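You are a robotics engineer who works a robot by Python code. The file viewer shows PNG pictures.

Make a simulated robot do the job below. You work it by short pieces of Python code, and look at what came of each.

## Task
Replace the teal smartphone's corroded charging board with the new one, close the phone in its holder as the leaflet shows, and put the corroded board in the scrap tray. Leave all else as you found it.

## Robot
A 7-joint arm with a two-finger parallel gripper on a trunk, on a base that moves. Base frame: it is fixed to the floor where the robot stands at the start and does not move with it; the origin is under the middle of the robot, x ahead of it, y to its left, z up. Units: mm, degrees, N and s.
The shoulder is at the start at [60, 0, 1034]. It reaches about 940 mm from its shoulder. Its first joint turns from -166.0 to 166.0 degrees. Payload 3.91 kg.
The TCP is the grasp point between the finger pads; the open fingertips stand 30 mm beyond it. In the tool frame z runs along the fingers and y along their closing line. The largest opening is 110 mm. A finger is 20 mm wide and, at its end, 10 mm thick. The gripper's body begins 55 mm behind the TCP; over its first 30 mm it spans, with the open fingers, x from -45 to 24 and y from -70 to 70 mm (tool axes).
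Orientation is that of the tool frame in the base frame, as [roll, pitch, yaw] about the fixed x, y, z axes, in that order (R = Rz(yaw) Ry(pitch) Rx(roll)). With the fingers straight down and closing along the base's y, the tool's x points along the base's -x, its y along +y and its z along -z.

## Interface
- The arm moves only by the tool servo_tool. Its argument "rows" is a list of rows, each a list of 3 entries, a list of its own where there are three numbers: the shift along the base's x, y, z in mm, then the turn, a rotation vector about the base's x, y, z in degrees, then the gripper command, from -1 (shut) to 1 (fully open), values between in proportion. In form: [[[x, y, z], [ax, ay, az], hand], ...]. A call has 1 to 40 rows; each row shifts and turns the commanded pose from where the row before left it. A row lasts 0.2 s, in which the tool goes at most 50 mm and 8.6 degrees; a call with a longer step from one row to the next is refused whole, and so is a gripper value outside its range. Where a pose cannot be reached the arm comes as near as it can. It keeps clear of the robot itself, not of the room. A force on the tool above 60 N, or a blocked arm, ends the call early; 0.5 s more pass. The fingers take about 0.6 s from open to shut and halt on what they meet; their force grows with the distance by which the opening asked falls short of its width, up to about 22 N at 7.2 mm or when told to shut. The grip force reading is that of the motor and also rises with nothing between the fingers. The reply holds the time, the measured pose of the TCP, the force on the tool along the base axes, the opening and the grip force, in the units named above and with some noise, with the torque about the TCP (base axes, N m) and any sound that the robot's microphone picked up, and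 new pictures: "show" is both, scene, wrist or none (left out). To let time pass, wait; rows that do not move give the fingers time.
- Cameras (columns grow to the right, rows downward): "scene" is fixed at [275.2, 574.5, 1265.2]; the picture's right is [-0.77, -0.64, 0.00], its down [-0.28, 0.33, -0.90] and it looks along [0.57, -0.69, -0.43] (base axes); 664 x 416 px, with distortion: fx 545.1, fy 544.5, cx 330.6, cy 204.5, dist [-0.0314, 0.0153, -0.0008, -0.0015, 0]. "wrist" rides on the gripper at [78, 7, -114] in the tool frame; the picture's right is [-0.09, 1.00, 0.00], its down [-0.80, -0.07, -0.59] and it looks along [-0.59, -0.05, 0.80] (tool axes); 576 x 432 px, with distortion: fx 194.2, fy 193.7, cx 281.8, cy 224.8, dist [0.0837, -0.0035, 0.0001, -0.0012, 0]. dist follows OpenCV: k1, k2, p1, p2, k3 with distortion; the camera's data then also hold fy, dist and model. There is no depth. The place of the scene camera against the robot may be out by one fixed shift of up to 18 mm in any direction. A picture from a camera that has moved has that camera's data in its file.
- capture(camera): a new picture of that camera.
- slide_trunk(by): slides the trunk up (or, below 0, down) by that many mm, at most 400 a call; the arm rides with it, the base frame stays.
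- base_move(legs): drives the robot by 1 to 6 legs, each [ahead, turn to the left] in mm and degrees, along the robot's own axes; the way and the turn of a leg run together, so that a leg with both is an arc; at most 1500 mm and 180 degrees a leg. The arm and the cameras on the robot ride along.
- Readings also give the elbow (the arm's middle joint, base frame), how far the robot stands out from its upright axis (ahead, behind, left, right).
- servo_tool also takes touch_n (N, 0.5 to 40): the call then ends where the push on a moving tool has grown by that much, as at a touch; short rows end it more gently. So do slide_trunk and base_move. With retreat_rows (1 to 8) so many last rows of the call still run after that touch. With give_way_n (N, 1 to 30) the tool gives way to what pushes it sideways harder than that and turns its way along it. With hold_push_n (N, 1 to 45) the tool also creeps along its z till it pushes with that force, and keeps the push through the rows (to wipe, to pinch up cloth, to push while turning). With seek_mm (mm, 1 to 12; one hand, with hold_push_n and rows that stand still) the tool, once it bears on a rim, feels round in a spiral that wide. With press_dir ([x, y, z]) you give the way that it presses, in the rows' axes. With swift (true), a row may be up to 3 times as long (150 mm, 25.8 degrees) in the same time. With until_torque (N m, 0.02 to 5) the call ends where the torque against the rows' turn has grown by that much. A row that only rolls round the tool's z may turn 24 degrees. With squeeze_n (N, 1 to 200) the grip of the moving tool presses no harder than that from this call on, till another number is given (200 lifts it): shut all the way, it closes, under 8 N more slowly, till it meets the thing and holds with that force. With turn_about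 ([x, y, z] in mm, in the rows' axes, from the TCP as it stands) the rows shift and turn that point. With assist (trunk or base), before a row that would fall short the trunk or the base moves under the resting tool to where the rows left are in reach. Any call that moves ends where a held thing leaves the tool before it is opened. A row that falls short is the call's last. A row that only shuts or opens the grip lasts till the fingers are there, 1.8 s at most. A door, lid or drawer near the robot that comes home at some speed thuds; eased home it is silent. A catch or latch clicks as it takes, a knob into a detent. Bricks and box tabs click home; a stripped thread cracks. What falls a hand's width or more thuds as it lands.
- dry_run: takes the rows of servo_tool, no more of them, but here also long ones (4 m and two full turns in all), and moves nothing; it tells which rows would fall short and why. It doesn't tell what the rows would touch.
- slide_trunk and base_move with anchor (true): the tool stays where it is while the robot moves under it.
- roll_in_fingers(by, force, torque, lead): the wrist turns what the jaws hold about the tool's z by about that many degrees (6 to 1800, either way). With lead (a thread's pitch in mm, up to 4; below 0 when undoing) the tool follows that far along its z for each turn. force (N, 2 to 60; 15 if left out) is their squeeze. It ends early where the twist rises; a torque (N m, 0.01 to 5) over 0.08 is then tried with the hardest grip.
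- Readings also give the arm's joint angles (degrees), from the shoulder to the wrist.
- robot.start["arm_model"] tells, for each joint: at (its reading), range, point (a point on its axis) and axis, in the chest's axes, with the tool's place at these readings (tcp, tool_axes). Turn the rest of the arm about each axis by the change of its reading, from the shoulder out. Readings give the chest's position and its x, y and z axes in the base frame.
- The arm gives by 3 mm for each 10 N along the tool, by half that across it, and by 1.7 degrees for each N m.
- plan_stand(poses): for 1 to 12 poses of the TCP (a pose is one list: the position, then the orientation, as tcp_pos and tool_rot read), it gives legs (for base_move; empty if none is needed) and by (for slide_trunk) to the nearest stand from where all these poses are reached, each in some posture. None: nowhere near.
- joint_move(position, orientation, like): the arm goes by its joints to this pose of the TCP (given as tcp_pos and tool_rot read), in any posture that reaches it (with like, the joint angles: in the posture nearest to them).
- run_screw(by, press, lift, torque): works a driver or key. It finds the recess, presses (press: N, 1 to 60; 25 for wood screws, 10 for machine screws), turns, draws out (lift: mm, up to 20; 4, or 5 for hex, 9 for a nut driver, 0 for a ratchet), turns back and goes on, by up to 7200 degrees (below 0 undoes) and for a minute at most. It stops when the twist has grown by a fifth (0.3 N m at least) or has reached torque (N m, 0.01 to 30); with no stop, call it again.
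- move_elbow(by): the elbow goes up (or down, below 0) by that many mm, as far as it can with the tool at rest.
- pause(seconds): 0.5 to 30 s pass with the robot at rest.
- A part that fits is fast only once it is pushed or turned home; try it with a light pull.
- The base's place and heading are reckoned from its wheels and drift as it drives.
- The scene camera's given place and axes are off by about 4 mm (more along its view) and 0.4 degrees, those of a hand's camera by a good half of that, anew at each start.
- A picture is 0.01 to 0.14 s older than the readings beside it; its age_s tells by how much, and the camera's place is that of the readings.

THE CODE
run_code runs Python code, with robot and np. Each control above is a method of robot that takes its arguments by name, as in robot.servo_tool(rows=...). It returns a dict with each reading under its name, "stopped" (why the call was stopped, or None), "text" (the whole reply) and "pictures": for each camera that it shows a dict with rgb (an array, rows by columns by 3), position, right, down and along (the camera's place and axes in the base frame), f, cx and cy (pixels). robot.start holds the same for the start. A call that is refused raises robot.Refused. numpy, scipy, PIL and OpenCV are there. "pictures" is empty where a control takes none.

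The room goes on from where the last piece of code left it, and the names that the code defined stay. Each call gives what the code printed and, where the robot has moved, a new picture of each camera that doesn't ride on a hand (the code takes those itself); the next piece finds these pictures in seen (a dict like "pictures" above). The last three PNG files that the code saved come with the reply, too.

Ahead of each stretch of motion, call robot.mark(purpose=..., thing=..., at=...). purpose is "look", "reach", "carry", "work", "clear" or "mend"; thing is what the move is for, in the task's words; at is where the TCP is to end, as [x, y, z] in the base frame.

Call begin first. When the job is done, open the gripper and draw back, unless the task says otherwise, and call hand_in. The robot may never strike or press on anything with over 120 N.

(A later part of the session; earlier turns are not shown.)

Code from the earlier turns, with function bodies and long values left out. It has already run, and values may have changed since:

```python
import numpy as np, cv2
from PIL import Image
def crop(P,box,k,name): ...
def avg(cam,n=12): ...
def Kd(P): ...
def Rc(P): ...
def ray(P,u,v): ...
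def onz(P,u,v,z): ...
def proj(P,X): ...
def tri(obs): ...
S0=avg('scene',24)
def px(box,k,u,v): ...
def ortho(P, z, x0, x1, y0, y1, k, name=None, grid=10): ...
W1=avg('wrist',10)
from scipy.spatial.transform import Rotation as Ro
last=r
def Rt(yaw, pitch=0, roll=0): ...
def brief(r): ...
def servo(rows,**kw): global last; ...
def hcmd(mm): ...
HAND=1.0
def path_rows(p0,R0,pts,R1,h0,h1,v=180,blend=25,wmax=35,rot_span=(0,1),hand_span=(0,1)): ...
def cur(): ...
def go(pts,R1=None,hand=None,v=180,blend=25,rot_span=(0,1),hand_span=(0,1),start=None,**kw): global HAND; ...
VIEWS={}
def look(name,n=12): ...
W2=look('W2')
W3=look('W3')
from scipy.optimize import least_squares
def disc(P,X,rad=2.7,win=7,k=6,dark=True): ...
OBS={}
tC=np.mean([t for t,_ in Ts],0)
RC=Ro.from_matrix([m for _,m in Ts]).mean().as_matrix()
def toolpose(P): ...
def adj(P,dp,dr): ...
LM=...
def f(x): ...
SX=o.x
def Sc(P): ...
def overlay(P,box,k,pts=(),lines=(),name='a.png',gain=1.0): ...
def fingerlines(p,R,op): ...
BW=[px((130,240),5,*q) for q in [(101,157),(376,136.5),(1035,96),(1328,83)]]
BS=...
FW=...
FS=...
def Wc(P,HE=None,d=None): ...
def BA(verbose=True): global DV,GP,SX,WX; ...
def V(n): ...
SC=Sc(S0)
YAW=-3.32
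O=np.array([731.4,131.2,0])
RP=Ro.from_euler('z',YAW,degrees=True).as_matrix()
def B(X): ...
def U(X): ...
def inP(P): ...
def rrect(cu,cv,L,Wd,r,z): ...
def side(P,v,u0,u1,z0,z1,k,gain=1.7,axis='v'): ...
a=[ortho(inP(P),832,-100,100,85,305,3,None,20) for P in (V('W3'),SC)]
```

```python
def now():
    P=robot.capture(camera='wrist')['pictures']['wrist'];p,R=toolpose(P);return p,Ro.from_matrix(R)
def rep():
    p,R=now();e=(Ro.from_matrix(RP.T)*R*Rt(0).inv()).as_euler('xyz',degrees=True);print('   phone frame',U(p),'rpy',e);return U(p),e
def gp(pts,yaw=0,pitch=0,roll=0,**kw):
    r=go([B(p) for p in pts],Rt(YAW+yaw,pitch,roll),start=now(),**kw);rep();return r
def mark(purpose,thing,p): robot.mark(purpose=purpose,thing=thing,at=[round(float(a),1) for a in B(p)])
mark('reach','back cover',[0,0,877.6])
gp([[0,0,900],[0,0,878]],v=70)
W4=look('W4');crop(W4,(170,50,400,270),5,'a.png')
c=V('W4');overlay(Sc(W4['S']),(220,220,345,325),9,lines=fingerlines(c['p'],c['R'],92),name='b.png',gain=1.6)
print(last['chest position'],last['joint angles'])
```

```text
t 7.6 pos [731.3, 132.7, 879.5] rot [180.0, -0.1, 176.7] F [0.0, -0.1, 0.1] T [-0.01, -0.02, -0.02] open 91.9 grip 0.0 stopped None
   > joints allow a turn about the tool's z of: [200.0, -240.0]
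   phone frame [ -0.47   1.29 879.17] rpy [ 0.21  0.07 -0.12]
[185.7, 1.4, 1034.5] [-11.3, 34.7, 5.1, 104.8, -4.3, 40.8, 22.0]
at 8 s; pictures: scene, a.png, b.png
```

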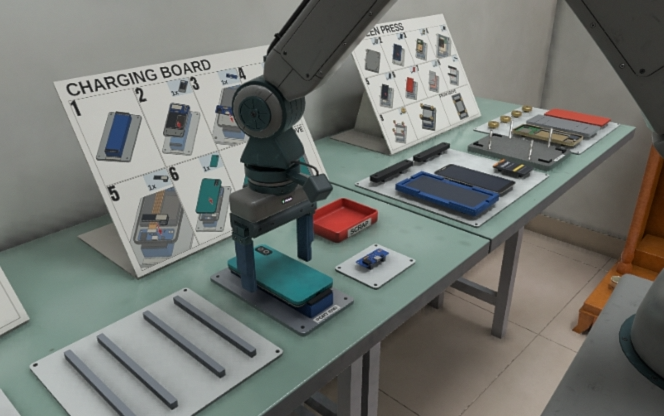

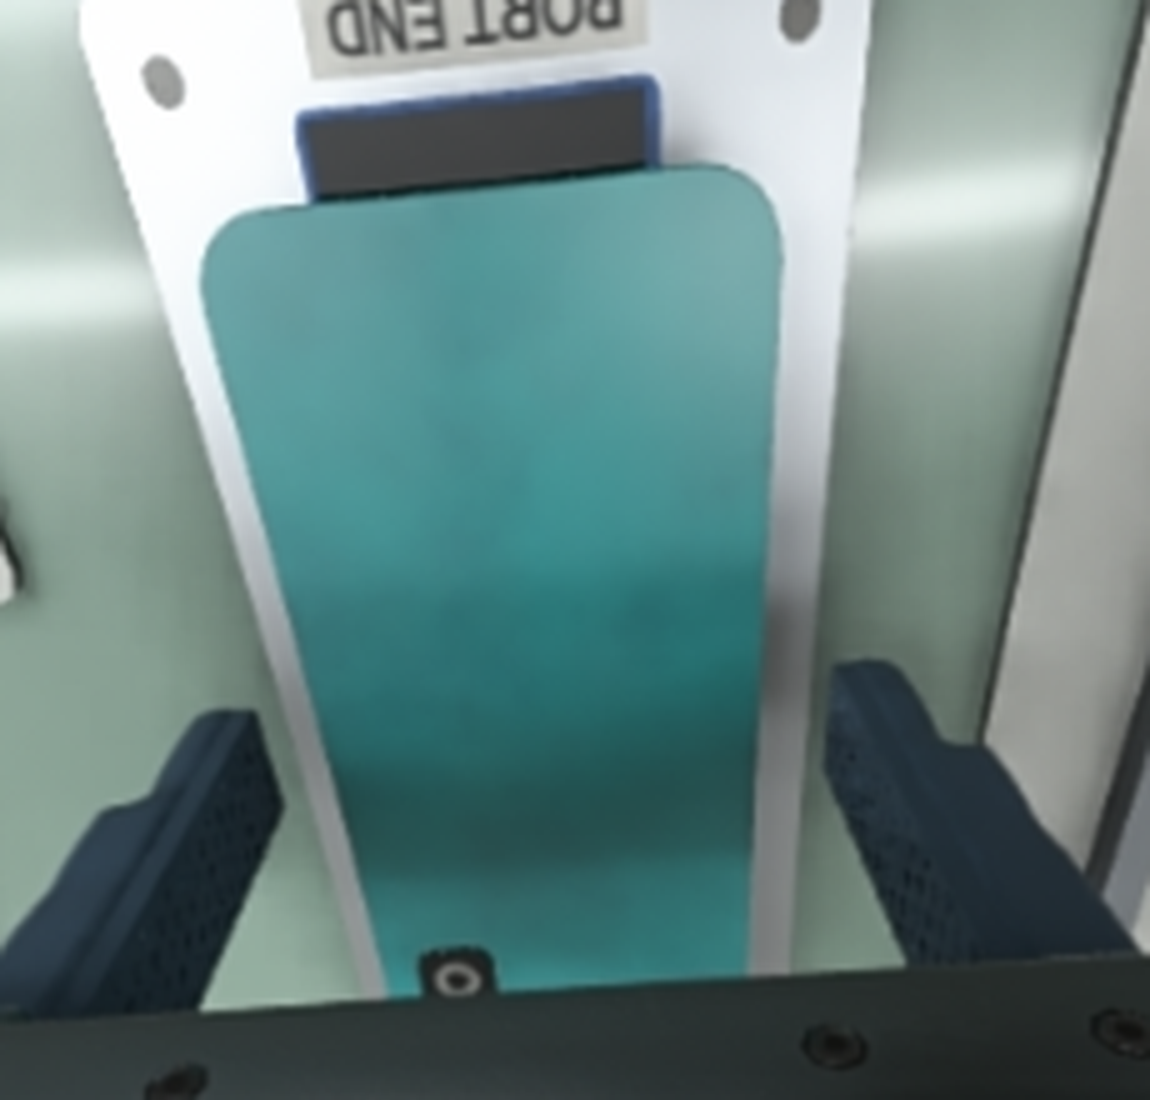

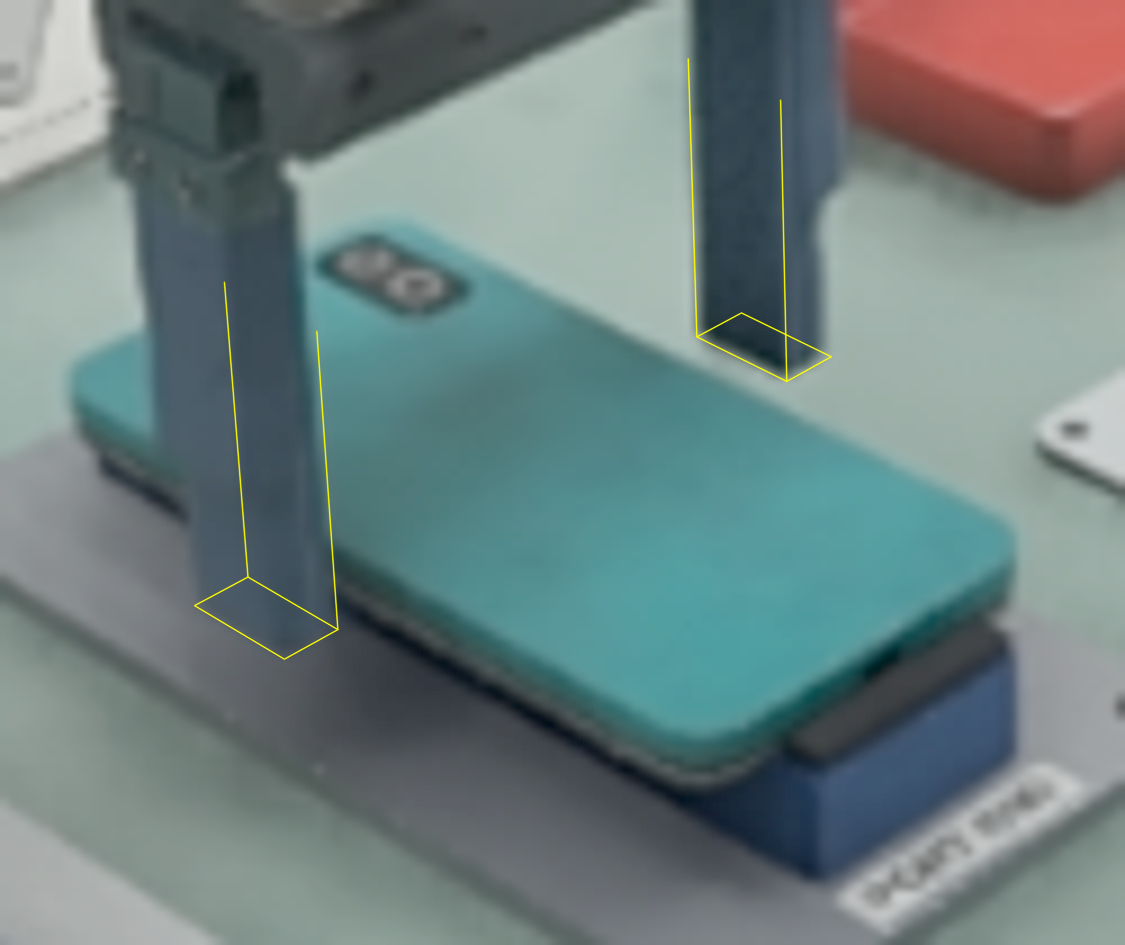

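```python
def addview(name,thr=.93):
    P=Wc(VIEWS[name]);d={}
    for n,X in LM.items():
        if len(n)!=2: continue
        if (X-P['position'])@P['along']<60: continue
        uv=proj(P,X)[0]
        if not(10<uv[0]<566 and 10<uv[1]<245):continue
        q,c,Y=disc(P,X,win=2.5)
        if c>thr and np.linalg.norm(Y-X)<2.4:d[n]=q
    if len(d)>=1:
        OBS[name]=d
        def f(x): return np.r_[((proj(Wc(VIEWS[name],None,x),[LM[n] for n in d])-np.array(list(d.values())))/.12).ravel(),x[:3]/.4,x[3:]/.08]
        o=least_squares(f,np.zeros(6));DV[name]=o.x;print(name,list(d),'d',o.x,'rms',np.sqrt(np.mean(o.fun**2)).round(2),'tcp(ph)',U(V(name)['p']))
    else: print(name,'no landmarks')
addview('W4')
def lk(name,n=12):
    P=look(name,n);addview(name);return P
def step(d,n=2,hand=None,rot=(0,0,0),still=0,**kw):
    global HAND
    if hand is not None:HAND=hand
    rows=[[(RP@np.array(d,float)/n).tolist(),(RP@np.array(rot,float)/n).tolist(),HAND]]*n+[[[0,0,0],[0,0,0],HAND]]*still
    r=servo(rows,**kw);rep();return r
p=U(V('W4')['p'])
step(np.array([0,0,877.5])-p,n=2,hand=hcmd(78))
lk('W5')
```

```text
W4 ['N1', 'N3', 'N4', 'H1', 'H2', 'R1'] d [ 0.27 -0.61  0.51 -0.12  0.02  0.1 ] rms 0.78 tcp(ph) [ -0.16   0.7  879.68]
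t 8.1 pos [731.5, 132.6, 878.2] rot [180.0, -0.1, 176.7] F [-1.0, -0.4, -1.0] T [-0.02, -0.02, -0.01] open 78.1 grip 0.0 stopped None
   > joints allow a turn about the tool's z of: [200.0, -240.0]
   phone frame [  1.88   1.82 878.33] rpy [ 0.12  0.03 -0.05]
W5 ['N3', 'H1', 'R1'] d [-1.47 -1.55  0.21 -0.05  0.07  0.03] rms 1.61 tcp(ph) [  0.5    0.19 878.54]
at 8 s; pictures: scene
```

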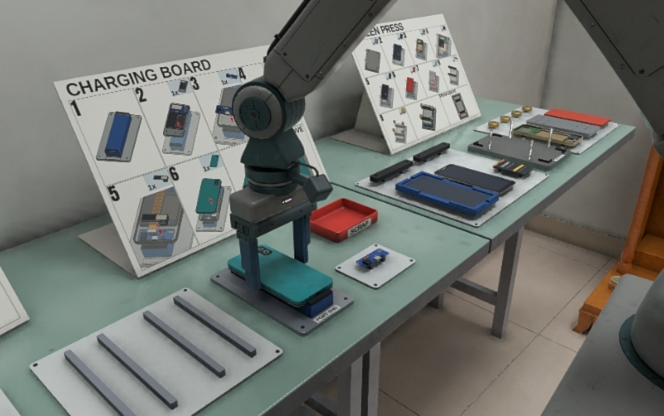

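```python
def toolpose_cam(P):
    R=Ro.from_matrix(Rc(P)).as_matrix()@RC.T;return P['position']-R@tC,R
def toolpose(P):
    if '_tp' in P: return P['_tp']
    p,R=toolpose_cam(P)
    if 'reading' in P:
        rd=P['reading'];p=(p+np.array(rd['tcp_pos']))/2
        R=Ro.concatenate([Ro.from_matrix(R),Ro.from_euler('xyz',rd['tool_rot'],degrees=True)]).mean().as_matrix();P['_tp']=(p,R)
    return p,R
def rpy(c): return (Ro.from_matrix(RP.T@c['R'])*Rt(0).inv()).as_euler('xyz',degrees=True)
def addview(name,thr=.93):
    P=Wc(VIEWS[name]);d={};off={}
    for n,X in LM.items():
        if len(n)!=2: continue
        if (X-P['position'])@P['along']<60: continue
        uv=proj(P,X)[0]
        if not(8<uv[0]<568 and 8<uv[1]<424):continue
        if uv[1]>246 and 100-(uv[1]-290)*.7<uv[0]<450+(uv[1]-290)*.7: continue
        q,c,Y=disc(P,X,win=3.5)
        if c>thr and np.abs(Y-X).max()<3.3:d[n]=q;off[n]=Y-X
    if len(d)>2:
        m=np.median(list(off.values()),0);d={n:q for n,q in d.items() if np.linalg.norm(off[n]-m)<2}
    if len(d)>=1:
        OBS[name]=d
        def f(x): return np.r_[((proj(Wc(VIEWS[name],None,x),[LM[n] for n in d])-np.array(list(d.values())))/.08).ravel(),x[:3]/.6,x[3:]/.07]
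        o=least_squares(f,np.zeros(6),loss='soft_l1',f_scale=2);DV[name]=o.x;print(name,list(d),'d',o.x,'rms',np.sqrt(np.mean(o.fun**2)).round(2),'\n   VIS tcp(ph)',U(V(name)['p']),'rpy',rpy(V(name)))
    else: print(name,'no landmarks')
def BA(verbose=True,vs=None):
    global WX,SX,GP
    vs=vs or [v for v in OBS if v!='S'];ns=list(LM)
    def un(x): return x[:6],x[6:12],x[12:17],{v:x[17+6*i:23+6*i] for i,v in enumerate(vs)},{n:x[17+6*len(vs)+3*i:20+6*len(vs)+3*i] for i,n in enumerate(ns)}
    def f(x,show=False):
        he,sx,g,dv,L=un(x);r={}
        r['prior']=np.r_[he[:3]/2.2,he[3:]/.25,sx[:3]/12,sx[3:]/.5,(g[4]-10)/.5]
        Q=adj(S0,sx[:3],sx[3:]);C={v:Wc(VIEWS[v],he,dv[v]) for v in vs}
        r['S']=((proj(Q,[L[n] for n in OBS['S']])-np.array(list(OBS['S'].values())))/.08).ravel()
        for v in vs:
            r[v]=((proj(C[v],[L[n] for n in OBS[v]])-np.array(list(OBS[v].values())))/.08).ravel();r['d'+v]=np.r_[dv[v][:3]/.6,dv[v][3:]/.07]
        Bq=np.array([[g[0],y,g[1]] for y in(-g[2],-g[3],g[3],g[2])]);c=C['W3']
        r['bw']=((proj(c,Bq@c['R'].T+c['p'])-BW)/.3).ravel()
        r['fw']=((proj(c,np.array([[a[0]*g[4],a[1],30] for a,_ in FW])@c['R'].T+c['p'])-[u for _,u in FW])/.4).ravel()
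        r['bs']=np.concatenate([((proj(Q,Bq@C[v]['R'].T+C[v]['p'])-BS[v])/.3).ravel() for v in BS])
        r['fs']=np.concatenate([(proj(Q,C[v]['R']@[a[0]*g[4],a[1],30]+C[v]['p'])[0]-u)/.5 for v,a,u in FS])
        zz=[L[n][2] for n in ns if n[0] in 'NR' and len(n)==2];zh=[L[n][2] for n in ns if n[0]=='H' and len(n)==2]
        r['flat']=np.r_[np.array(zz)-np.mean(zz),np.array(zh)-np.mean(zh)]/.15
        if show:print({k:round(float(np.sqrt(np.mean(e**2))),2) for k,e in r.items()})
        return np.concatenate(list(r.values()))
    x0=np.r_[WX,SX,GP,np.concatenate([DV[v] for v in vs]),np.concatenate([LM[n] for n in ns])]
    o=least_squares(f,x0,loss='soft_l1',f_scale=2,max_nfev=25);WX,SX,GP,dv,L=un(o.x);LM.update(L);DV.update(dv)
    sd=np.sqrt(np.diag(np.linalg.inv(o.jac.T@o.jac)));f(o.x,True)
    print('WX',WX,sd[:6],'\nSX',SX,'\nGP',GP)
    if verbose:
        for v in vs:print(v,DV[v],U(V(v)['p']),rpy(V(v)))
        for n in ns:print(n,U(LM[n]))
addview('W4');addview('W5');BA();SC=Sc(S0)
print(tri([(inP(V('W3')),*px((170,50),5,484,835)),(inP(V('W4')),*px((170,50),5,457,980)),(inP(SC),*px((220,240),10,463,117))]))
print(tri([(inP(V('W3')),*px((170,50),5,490,878)),(inP(SC),*px((220,240),10,408,92))]))
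Image.fromarray(np.vstack([side(inP(SC),35.2,-80,80,832,862,8),side(inP(V('W1')),-35.2,-80,80,832,862,8),side(inP(Sc(VIEWS['W5']['S'])),35.2,-80,80,832,862,8)])).save('b.png')
```

```text
W4 ['N1', 'N3', 'N4', 'H1', 'H2', 'R1'] d [ 0.16 -0.66  0.29 -0.04  0.03  0.03] rms 0.62 
   VIS tcp(ph) [ -0.13   0.74 879.63] rpy [ 0.06  0.11 -0.02]
W5 ['N1', 'N3', 'N4', 'H1', 'H2', 'R1'] d [-0.49 -1.48  0.29  0.02  0.09 -0.01] rms 0.78 
   VIS tcp(ph) [  0.55   0.11 878.56] rpy [ 0.07  0.15 -0.03]
{'prior': 0.7, 'S': 0.51, 'W1': 0.43, 'dW1': 0.36, 'W2': 0.49, 'dW2': 0.82, 'W3': 0.22, 'dW3': 0.39, 'W4': 0.38, 'dW4': 0.31, 'W5': 0.28, 'dW5': 0.72, 'bw': 0.35, 'fw': 1.09, 'bs': 0.78, 'fs': 1.01, 'flat': 0.34}
WX [-0.83  2.41  0.34  0.01 -0.18 -0.13] [0.26 0.13 0.34 0.04 0.07 0.07] 
SX [  3.88   4.1  -10.13   0.08  -0.09  -0.72] 
GP [ 21.73 -61.8   46.07  25.23   9.44]
W1 [-0.19  0.41 -0.08 -0.    0.03 -0.01] [-115.   -373.35 1007.21] [ 0.05 -0.06  3.22]
W2 [-0.19  0.15  0.39 -0.08 -0.1   0.03] [ -45.37 -124.13  966.64] [ 0.07 -0.02  0.99]
W3 [ 0.34  0.15 -0.27 -0.03  0.    0.03] [  3.53  -2.32 923.28] [0.04 0.08 0.95]
W4 [ 0.34 -0.01 -0.   -0.02 -0.    0.02] [  0.01   1.4  879.33] [ 0.08  0.08 -0.03]
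W5 [-0.3  -0.83  0.    0.04  0.05 -0.02] [  0.7    0.77 878.27] [ 0.09  0.12 -0.04]
N1 [-93.2  -95.17 821.87]
N2 [ -93.2  -183.09  821.94]
N3 [-25.35 -95.33 821.86]
N4 [ -25.39 -183.27  821.87]
H1 [-85.23  41.57 824.09]
H2 [-85.21 -40.28 823.96]
H4 [ 86.41 -40.5  824.04]
R1 [-93.21  91.52 822.  ]
R3 [ 94.45  91.48 821.85]
R4 [ 94.54 294.18 821.95]
H3 [ 86.07  41.83 824.03]
(array([ 49.36, -20.5 , 852.39]), [0.3, 0.07, 0.29])
(array([ 61.93, -20.67, 851.66]), [0.07, 0.07])
at 8 s; pictures: b.png
```

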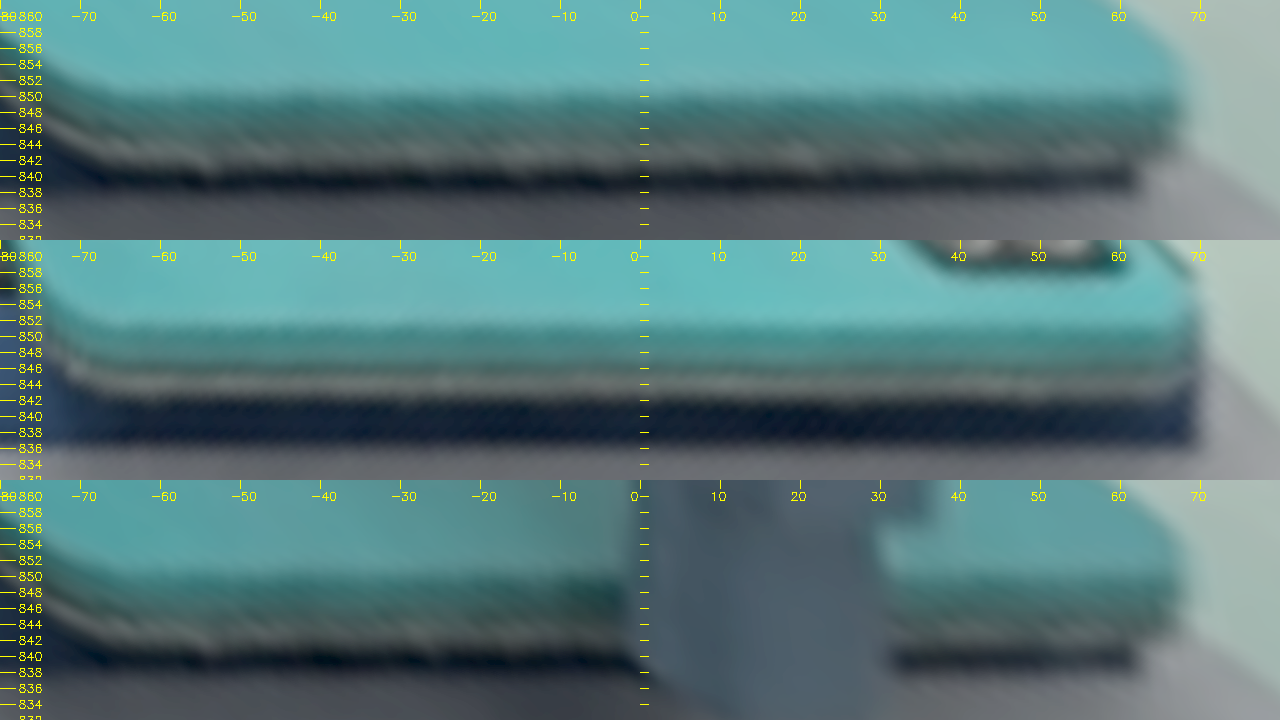

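```python
O=np.mean([LM[n] for n in('H1','H2','H3','H4')],0)*[1,1,0];print(O)
rows=[[[0,0,-1.6],[0,0,0],HAND]]+[[[0,0,0],[0,0,0],-1]]*3;HAND=-1
servo(rows)
P=lk('Gcover');crop(P,(170,50,400,270),5,'a.png')
c=V('Gcover');overlay(Sc(P['S']),(220,220,345,325),9,lines=fingerlines(c['p'],c['R'],last['opening']),name='b.png',gain=1.6)
```

```text
[731.95 131.82   0.  ]
t 9.2 pos [732.2, 132.0, 877.2] rot [179.7, -0.1, 176.7] F [1.4, 1.8, 2.8] T [-0.03, 0.07, 0.03] open 70.4 grip 22.3 stopped None
   > mean force: [1.85, 1.56, 2.79]
   > joints allow a turn about the tool's z of: [200.0, -240.0]
Gcover ['N1', 'N3', 'N4', 'H1', 'H2', 'R1'] d [ 0.25 -0.09 -0.23 -0.04 -0.01 -0.02] rms 0.41 
   VIS tcp(ph) [  0.09  -0.04 876.97] rpy [ 0.22  0.05 -0.03]
at 9 s; pictures: scene, a.png, b.png
```

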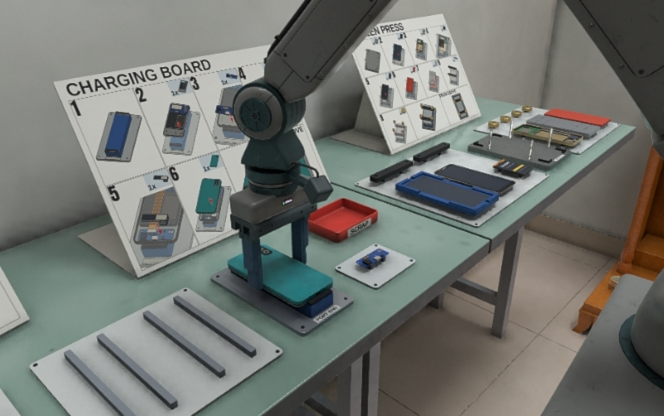

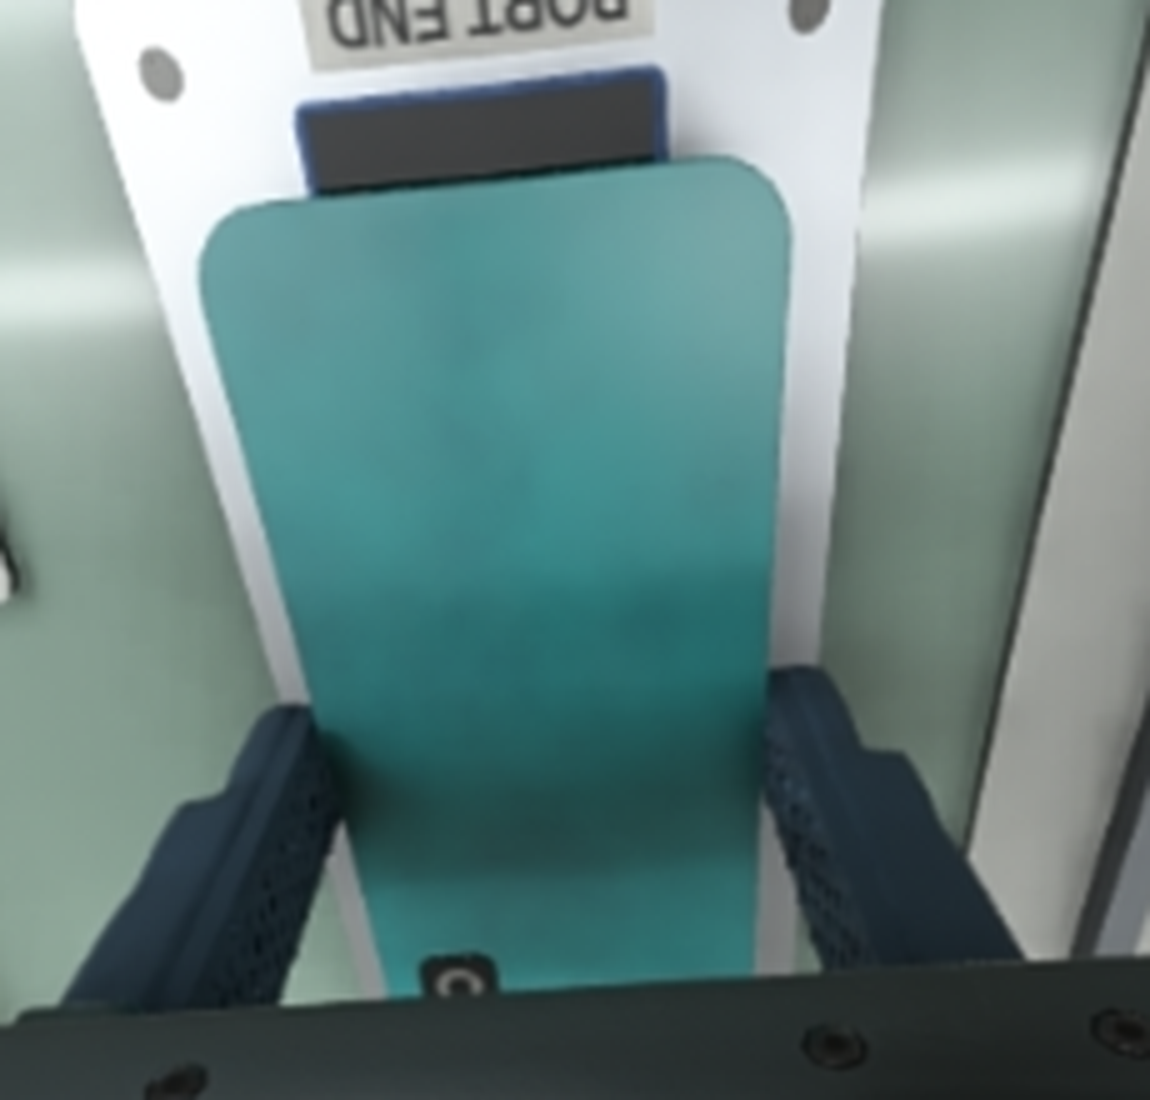

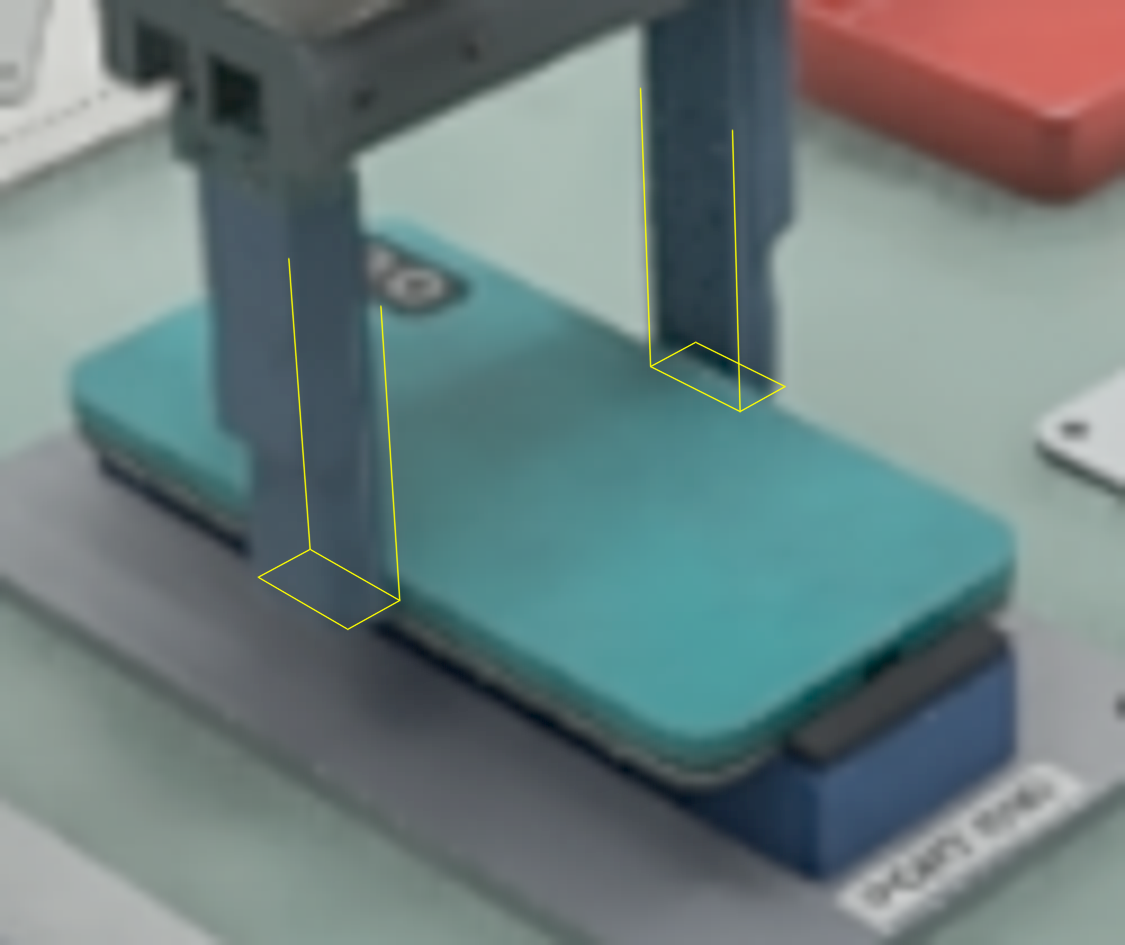

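```python
mark('work','back cover',[0,0,889])
step([0,0,12],n=8)
P=lk('W6');crop(P,(170,30,400,270),4,'a.png');overlay(P['S'],(210,210,355,335),8,name='b.png',gain=1.6)
```

```text
t 11.1 pos [729.8, 131.2, 887.7] rot [179.8, -0.1, 176.7] F [0.3, 0.8, 0.0] T [0.01, -0.03, 0.03] open 70.5 grip 22.4 stopped None
   > joints allow a turn about the tool's z of: [200.0, -240.0]
   > heard: pop
   phone frame [ -0.15  -0.25 887.98] rpy [ 0.19  0.13 -0.05]
W6 ['N1', 'N3', 'N4', 'H1', 'H2', 'R1', 'R4'] d [ 1.11 -0.92 -0.25  0.01 -0.03 -0.04] rms 0.72 
   VIS tcp(ph) [  0.04  -1.35 887.59] rpy [ 0.21  0.09 -0.05]
at 11 s; pictures: scene, a.png, b.png
```

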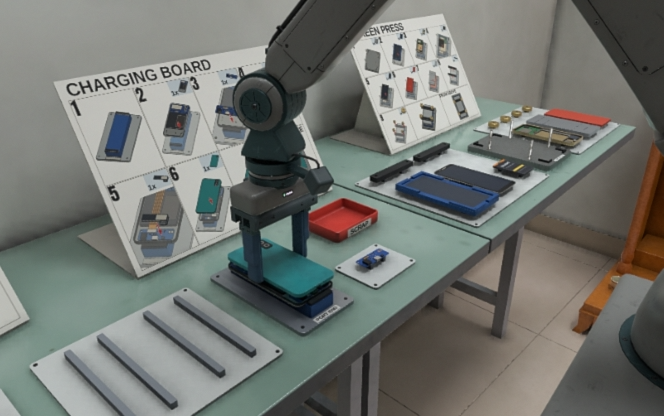

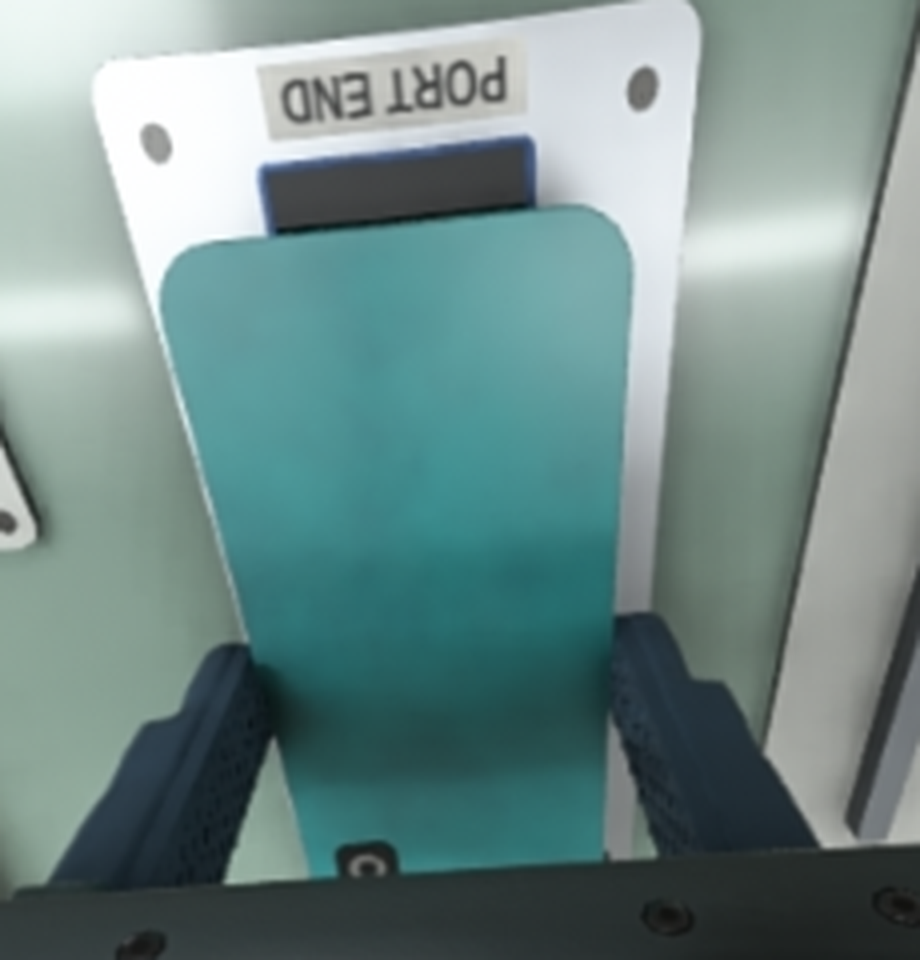

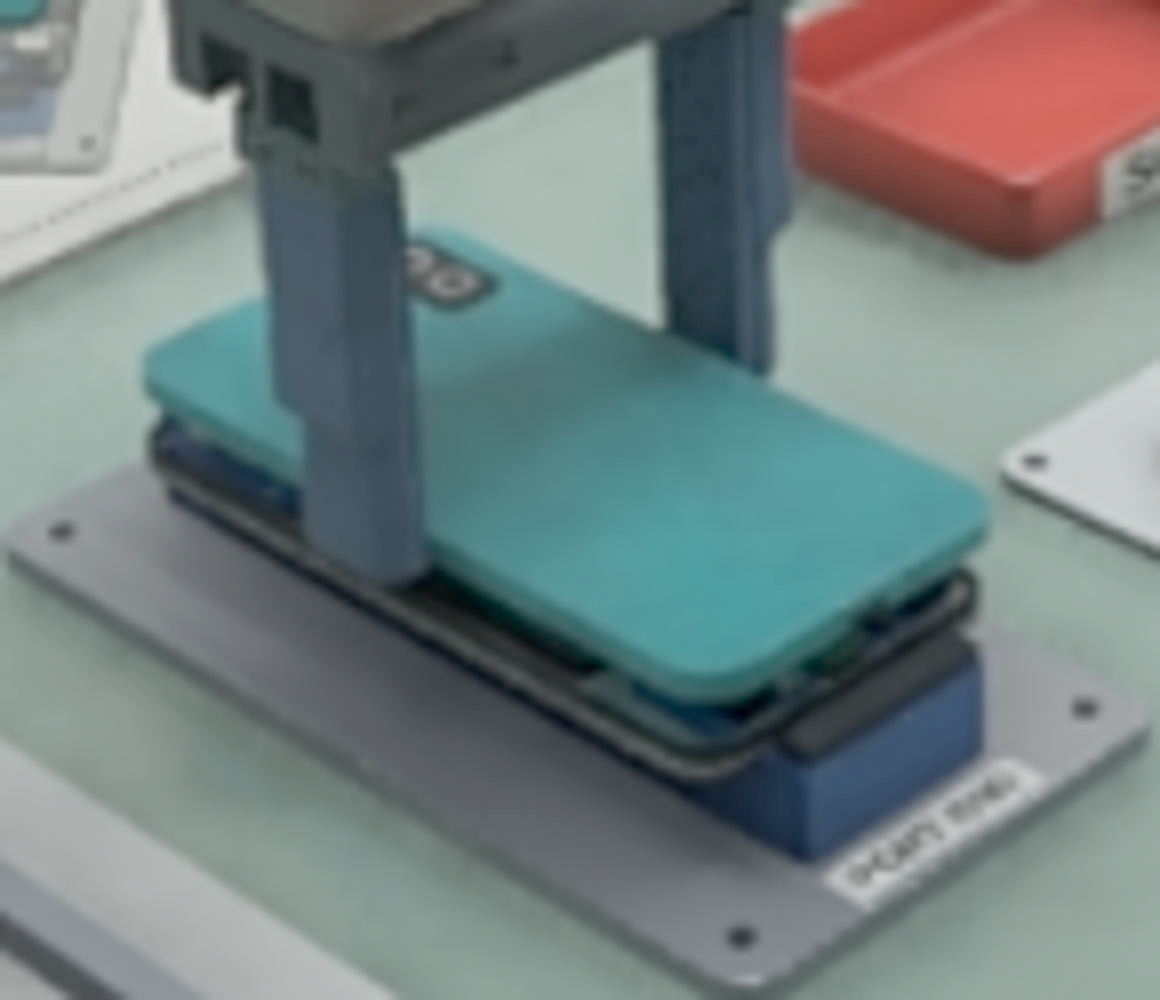

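```python
LASTV='W6'
def lk(name,n=12):
    global LASTV
    P=look(name,n);addview(name);LASTV=name;return P
def now():
    if VIEWS[LASTV]['reading'] is last: c=V(LASTV);return c['p'],Ro.from_matrix(c['R'])
    P=dict(robot.capture(camera='wrist')['pictures']['wrist']);P['reading']=last;p,R=toolpose(P);return p,Ro.from_matrix(R)
mark('carry','back cover',[0,137,862])
gp([[0,0,903],[0,137,903],[0,137,868]],v=120,blend=30)
P=lk('W7');crop(P,(0,0,576,432),2,'a.png');overlay(P['S'],(210,225,355,335),8,name='b.png',gain=1.6)
a=[ortho(inP(Q),848,-85,85,-45,45,6,None,10) for Q in (V('W7'),Sc(P['S']))];Image.fromarray(np.hstack(a)).save('c.png')
```

```text
t 13.7 pos [739.0, 270.3, 867.4] rot [-179.7, 0.2, 176.8] F [0.0, -0.1, -0.5] T [0.0, 0.01, 0.02] open 70.4 grip 22.3 stopped None
   > joints allow a turn about the tool's z of: [180.0, -250.0]
   phone frame [ -0.92 138.59 867.62] rpy [-0.32 -0.21  0.02]
W7 ['H1', 'R1', 'R4'] d [ 0.02 -0.85  0.25  0.18 -0.07 -0.01] rms 1.02 
   VIS tcp(ph) [ -0.85 137.74 867.86] rpy [-0.13 -0.27  0.01]
at 14 s; pictures: scene, a.png, b.png, c.png
```

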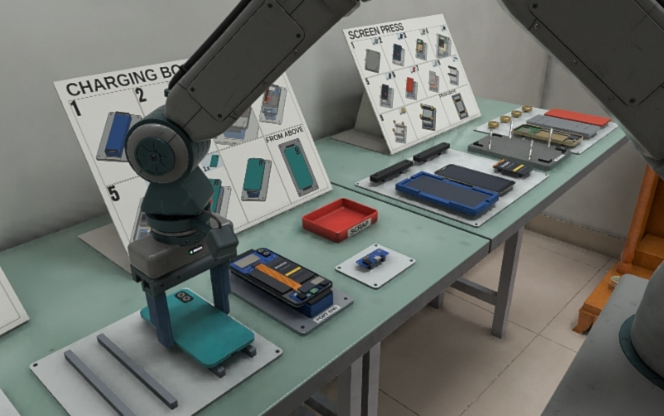

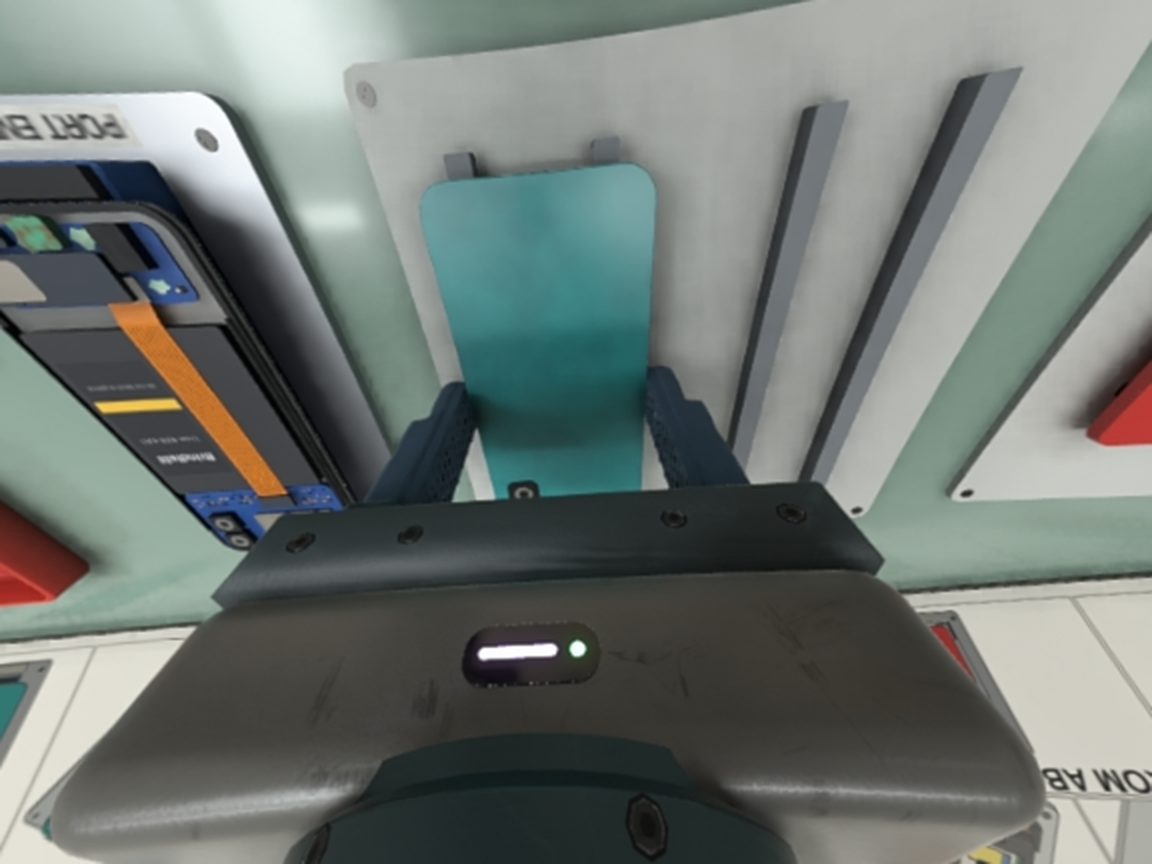

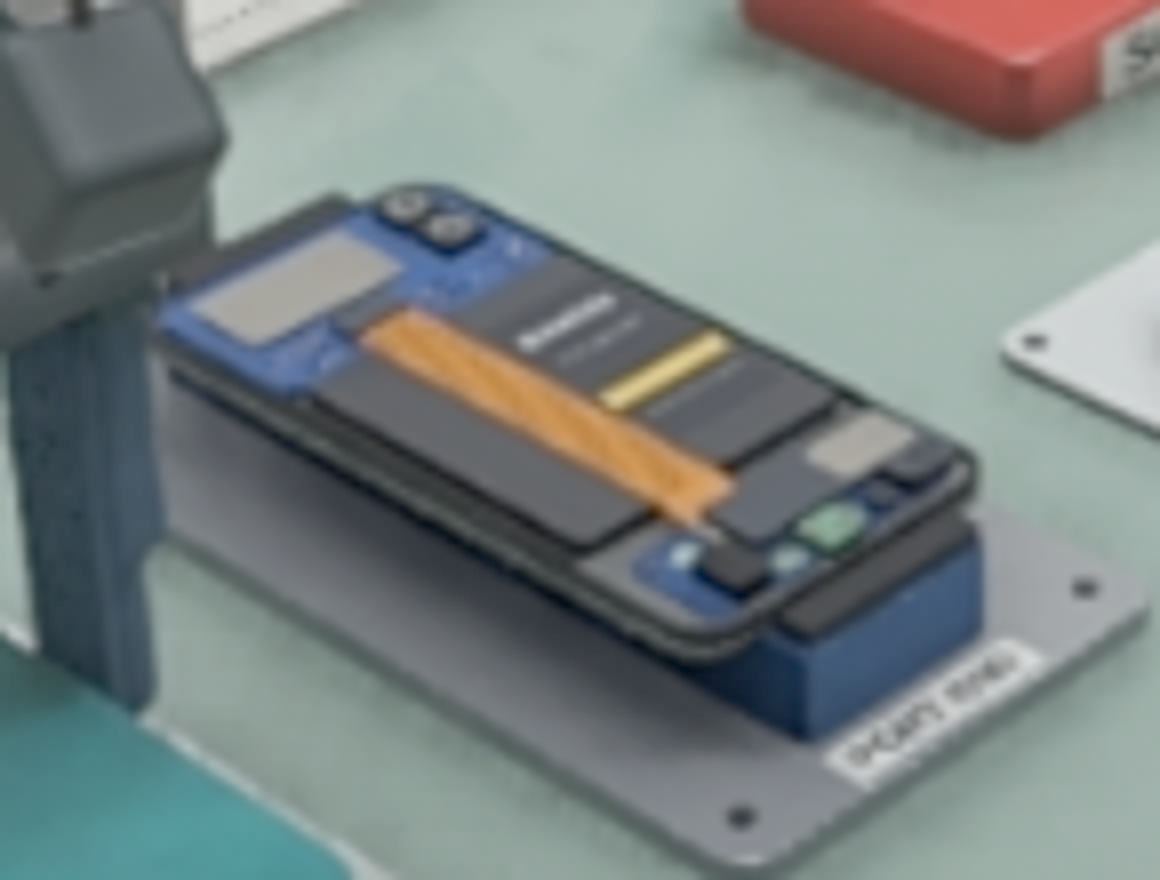

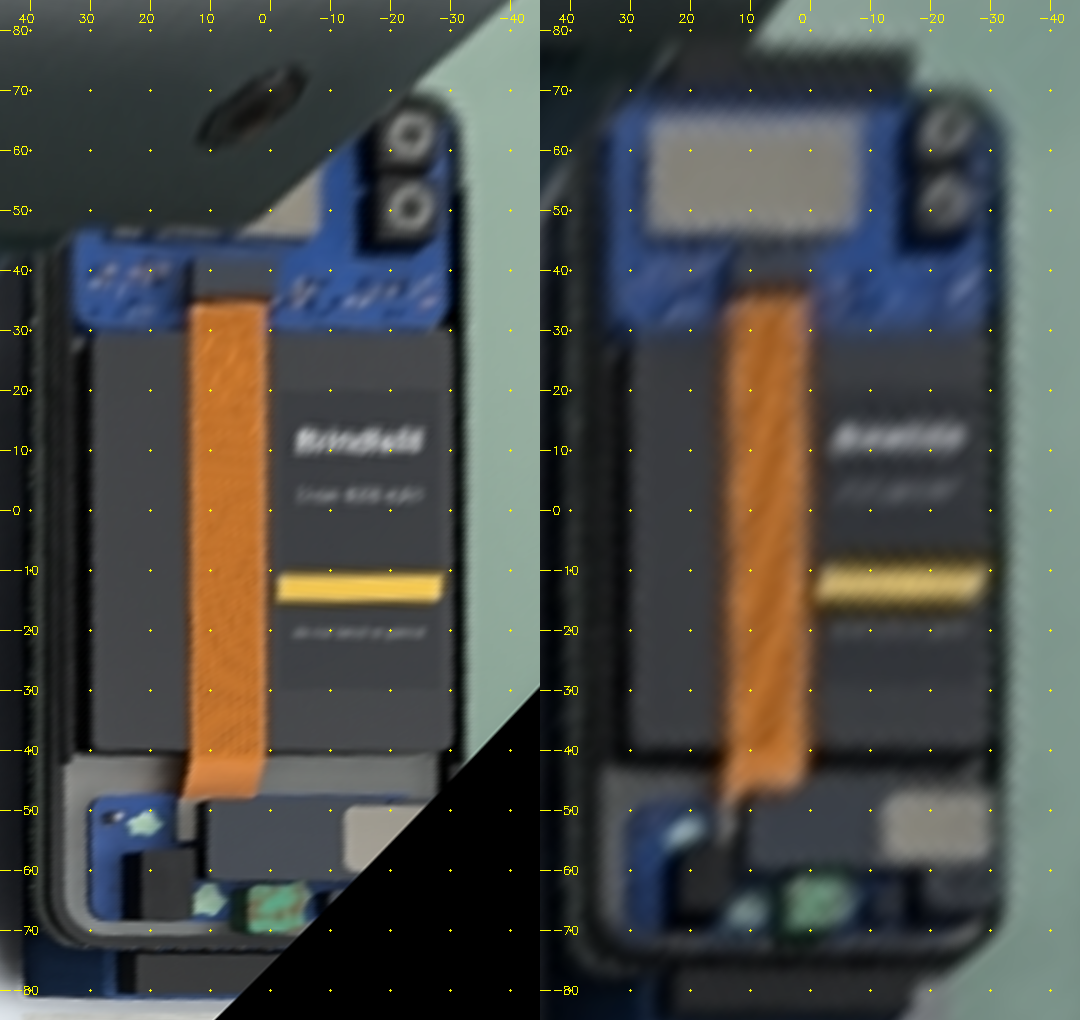

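```python
step([0.3,-0.3,-8.5],n=8,touch_n=2.0)
P=lk('W8');overlay(P['S'],(130,270,275,390),8,name='b.png',gain=1.6)
```

```text
t 16.0 pos [738.8, 269.6, 860.6] rot [-179.8, 0.0, 176.7] F [0.4, 0.2, 2.0] T [0.01, 0.03, 0.0] open 70.4 grip 21.9 stopped stopped in row 8: the force on the tool changed by as much as was asked; the commanded pose now lies on the row's line, as far along as the tool got
   > joints allow a turn about the tool's z of: [180.0, -250.0]
   > stopped in row 8: the force on the tool changed by as much as was asked; the commanded pose now lies on the row's line, as far along as the tool got
   phone frame [ -1.53 137.89 861.35] rpy [-0.2  -0.11 -0.06]
W8 ['H1', 'R1', 'R4'] d [ 0.55 -0.41  0.59  0.04 -0.03  0.04] rms 0.53 
   VIS tcp(ph) [ -0.96 137.51 861.95] rpy [-0.15 -0.13 -0.02]
at 16 s; pictures: scene, b.png
```

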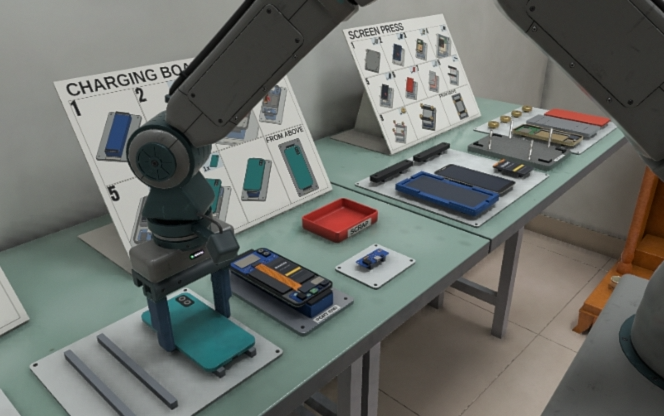

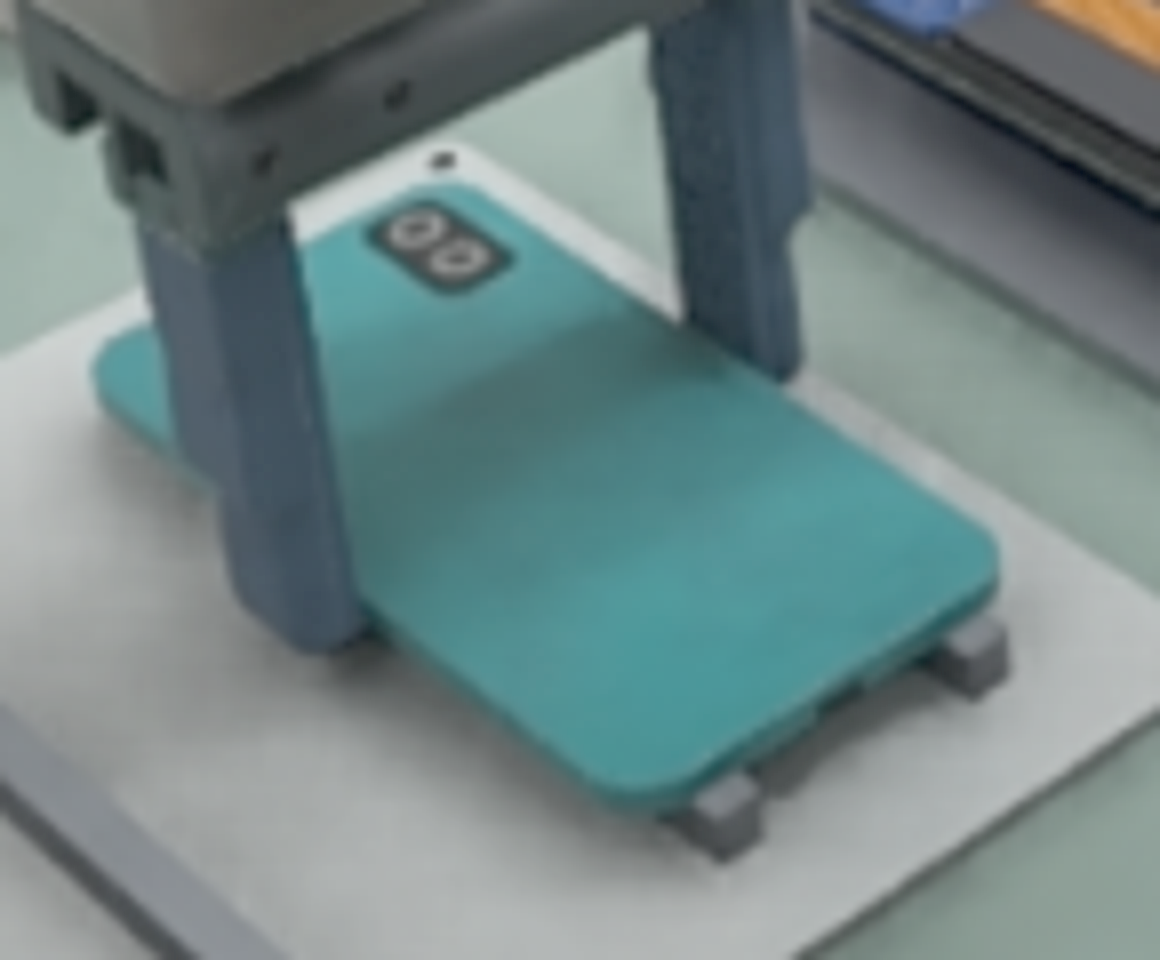

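```python
mark('clear','back cover',[0,137,905])
step([0,0,0],n=1,hand=hcmd(82))
P=lk('Pcover')
mark('reach','speaker module',[-54,-10,893])
gp([[-1,137.5,915],[-54,-10,915],[-54,-10,893]],v=150,blend=35,hand=hcmd(56),hand_span=(.3,1))
P=lk('W9');crop(P,(0,0,576,432),2,'a.png');overlay(P,(215,150,345,255),9,name='b.png',gain=1.6)
a=[(255*(ortho(inP(Q),849,-82,-30,-40,40,12,None,10)/255.)**.65).astype(np.uint8) for Q in (V('W9'),V('W7'))];Image.fromarray(np.vstack(a)).save('c.png')
```

```text
t 16.6 pos [738.9, 269.7, 860.4] rot [-179.8, 0.0, 176.7] F [0.2, 0.1, -0.4] T [-0.02, 0.01, 0.02] open 81.5 grip 0.1 stopped None
   > mean force: [-0.26, 0.09, -0.01]
   > joints allow a turn about the tool's z of: [180.0, -250.0]
   phone frame [ -1.47 138.04 861.14] rpy [-0.2  -0.1  -0.06]
Pcover ['H1', 'R1', 'R4'] d [ 0.49 -0.45  0.52  0.06 -0.03  0.04] rms 0.57 
   VIS tcp(ph) [ -0.95 137.61 861.66] rpy [-0.14 -0.12 -0.02]
t 19.2 pos [677.7, 126.5, 892.2] rot [-179.8, 0.1, 176.7] F [0.3, 0.6, -0.1] T [-0.03, -0.01, -0.01] open 55.5 grip 0.0 stopped None
   > joints allow a turn about the tool's z of: [210.0, -250.0]
   phone frame [-53.08  -8.65 892.78] rpy [-0.2  -0.18  0.01]
W9 ['N1', 'N2', 'N3', 'N4', 'H1', 'H2', 'R1', 'R4'] d [-0.68 -0.6  -0.   -0.01 -0.01 -0.03] rms 0.57 
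   VIS tcp(ph) [-53.73  -9.28 892.77] rpy [-0.21 -0.19 -0.02]
at 19 s; pictures: scene, a.png, b.png, c.png
```

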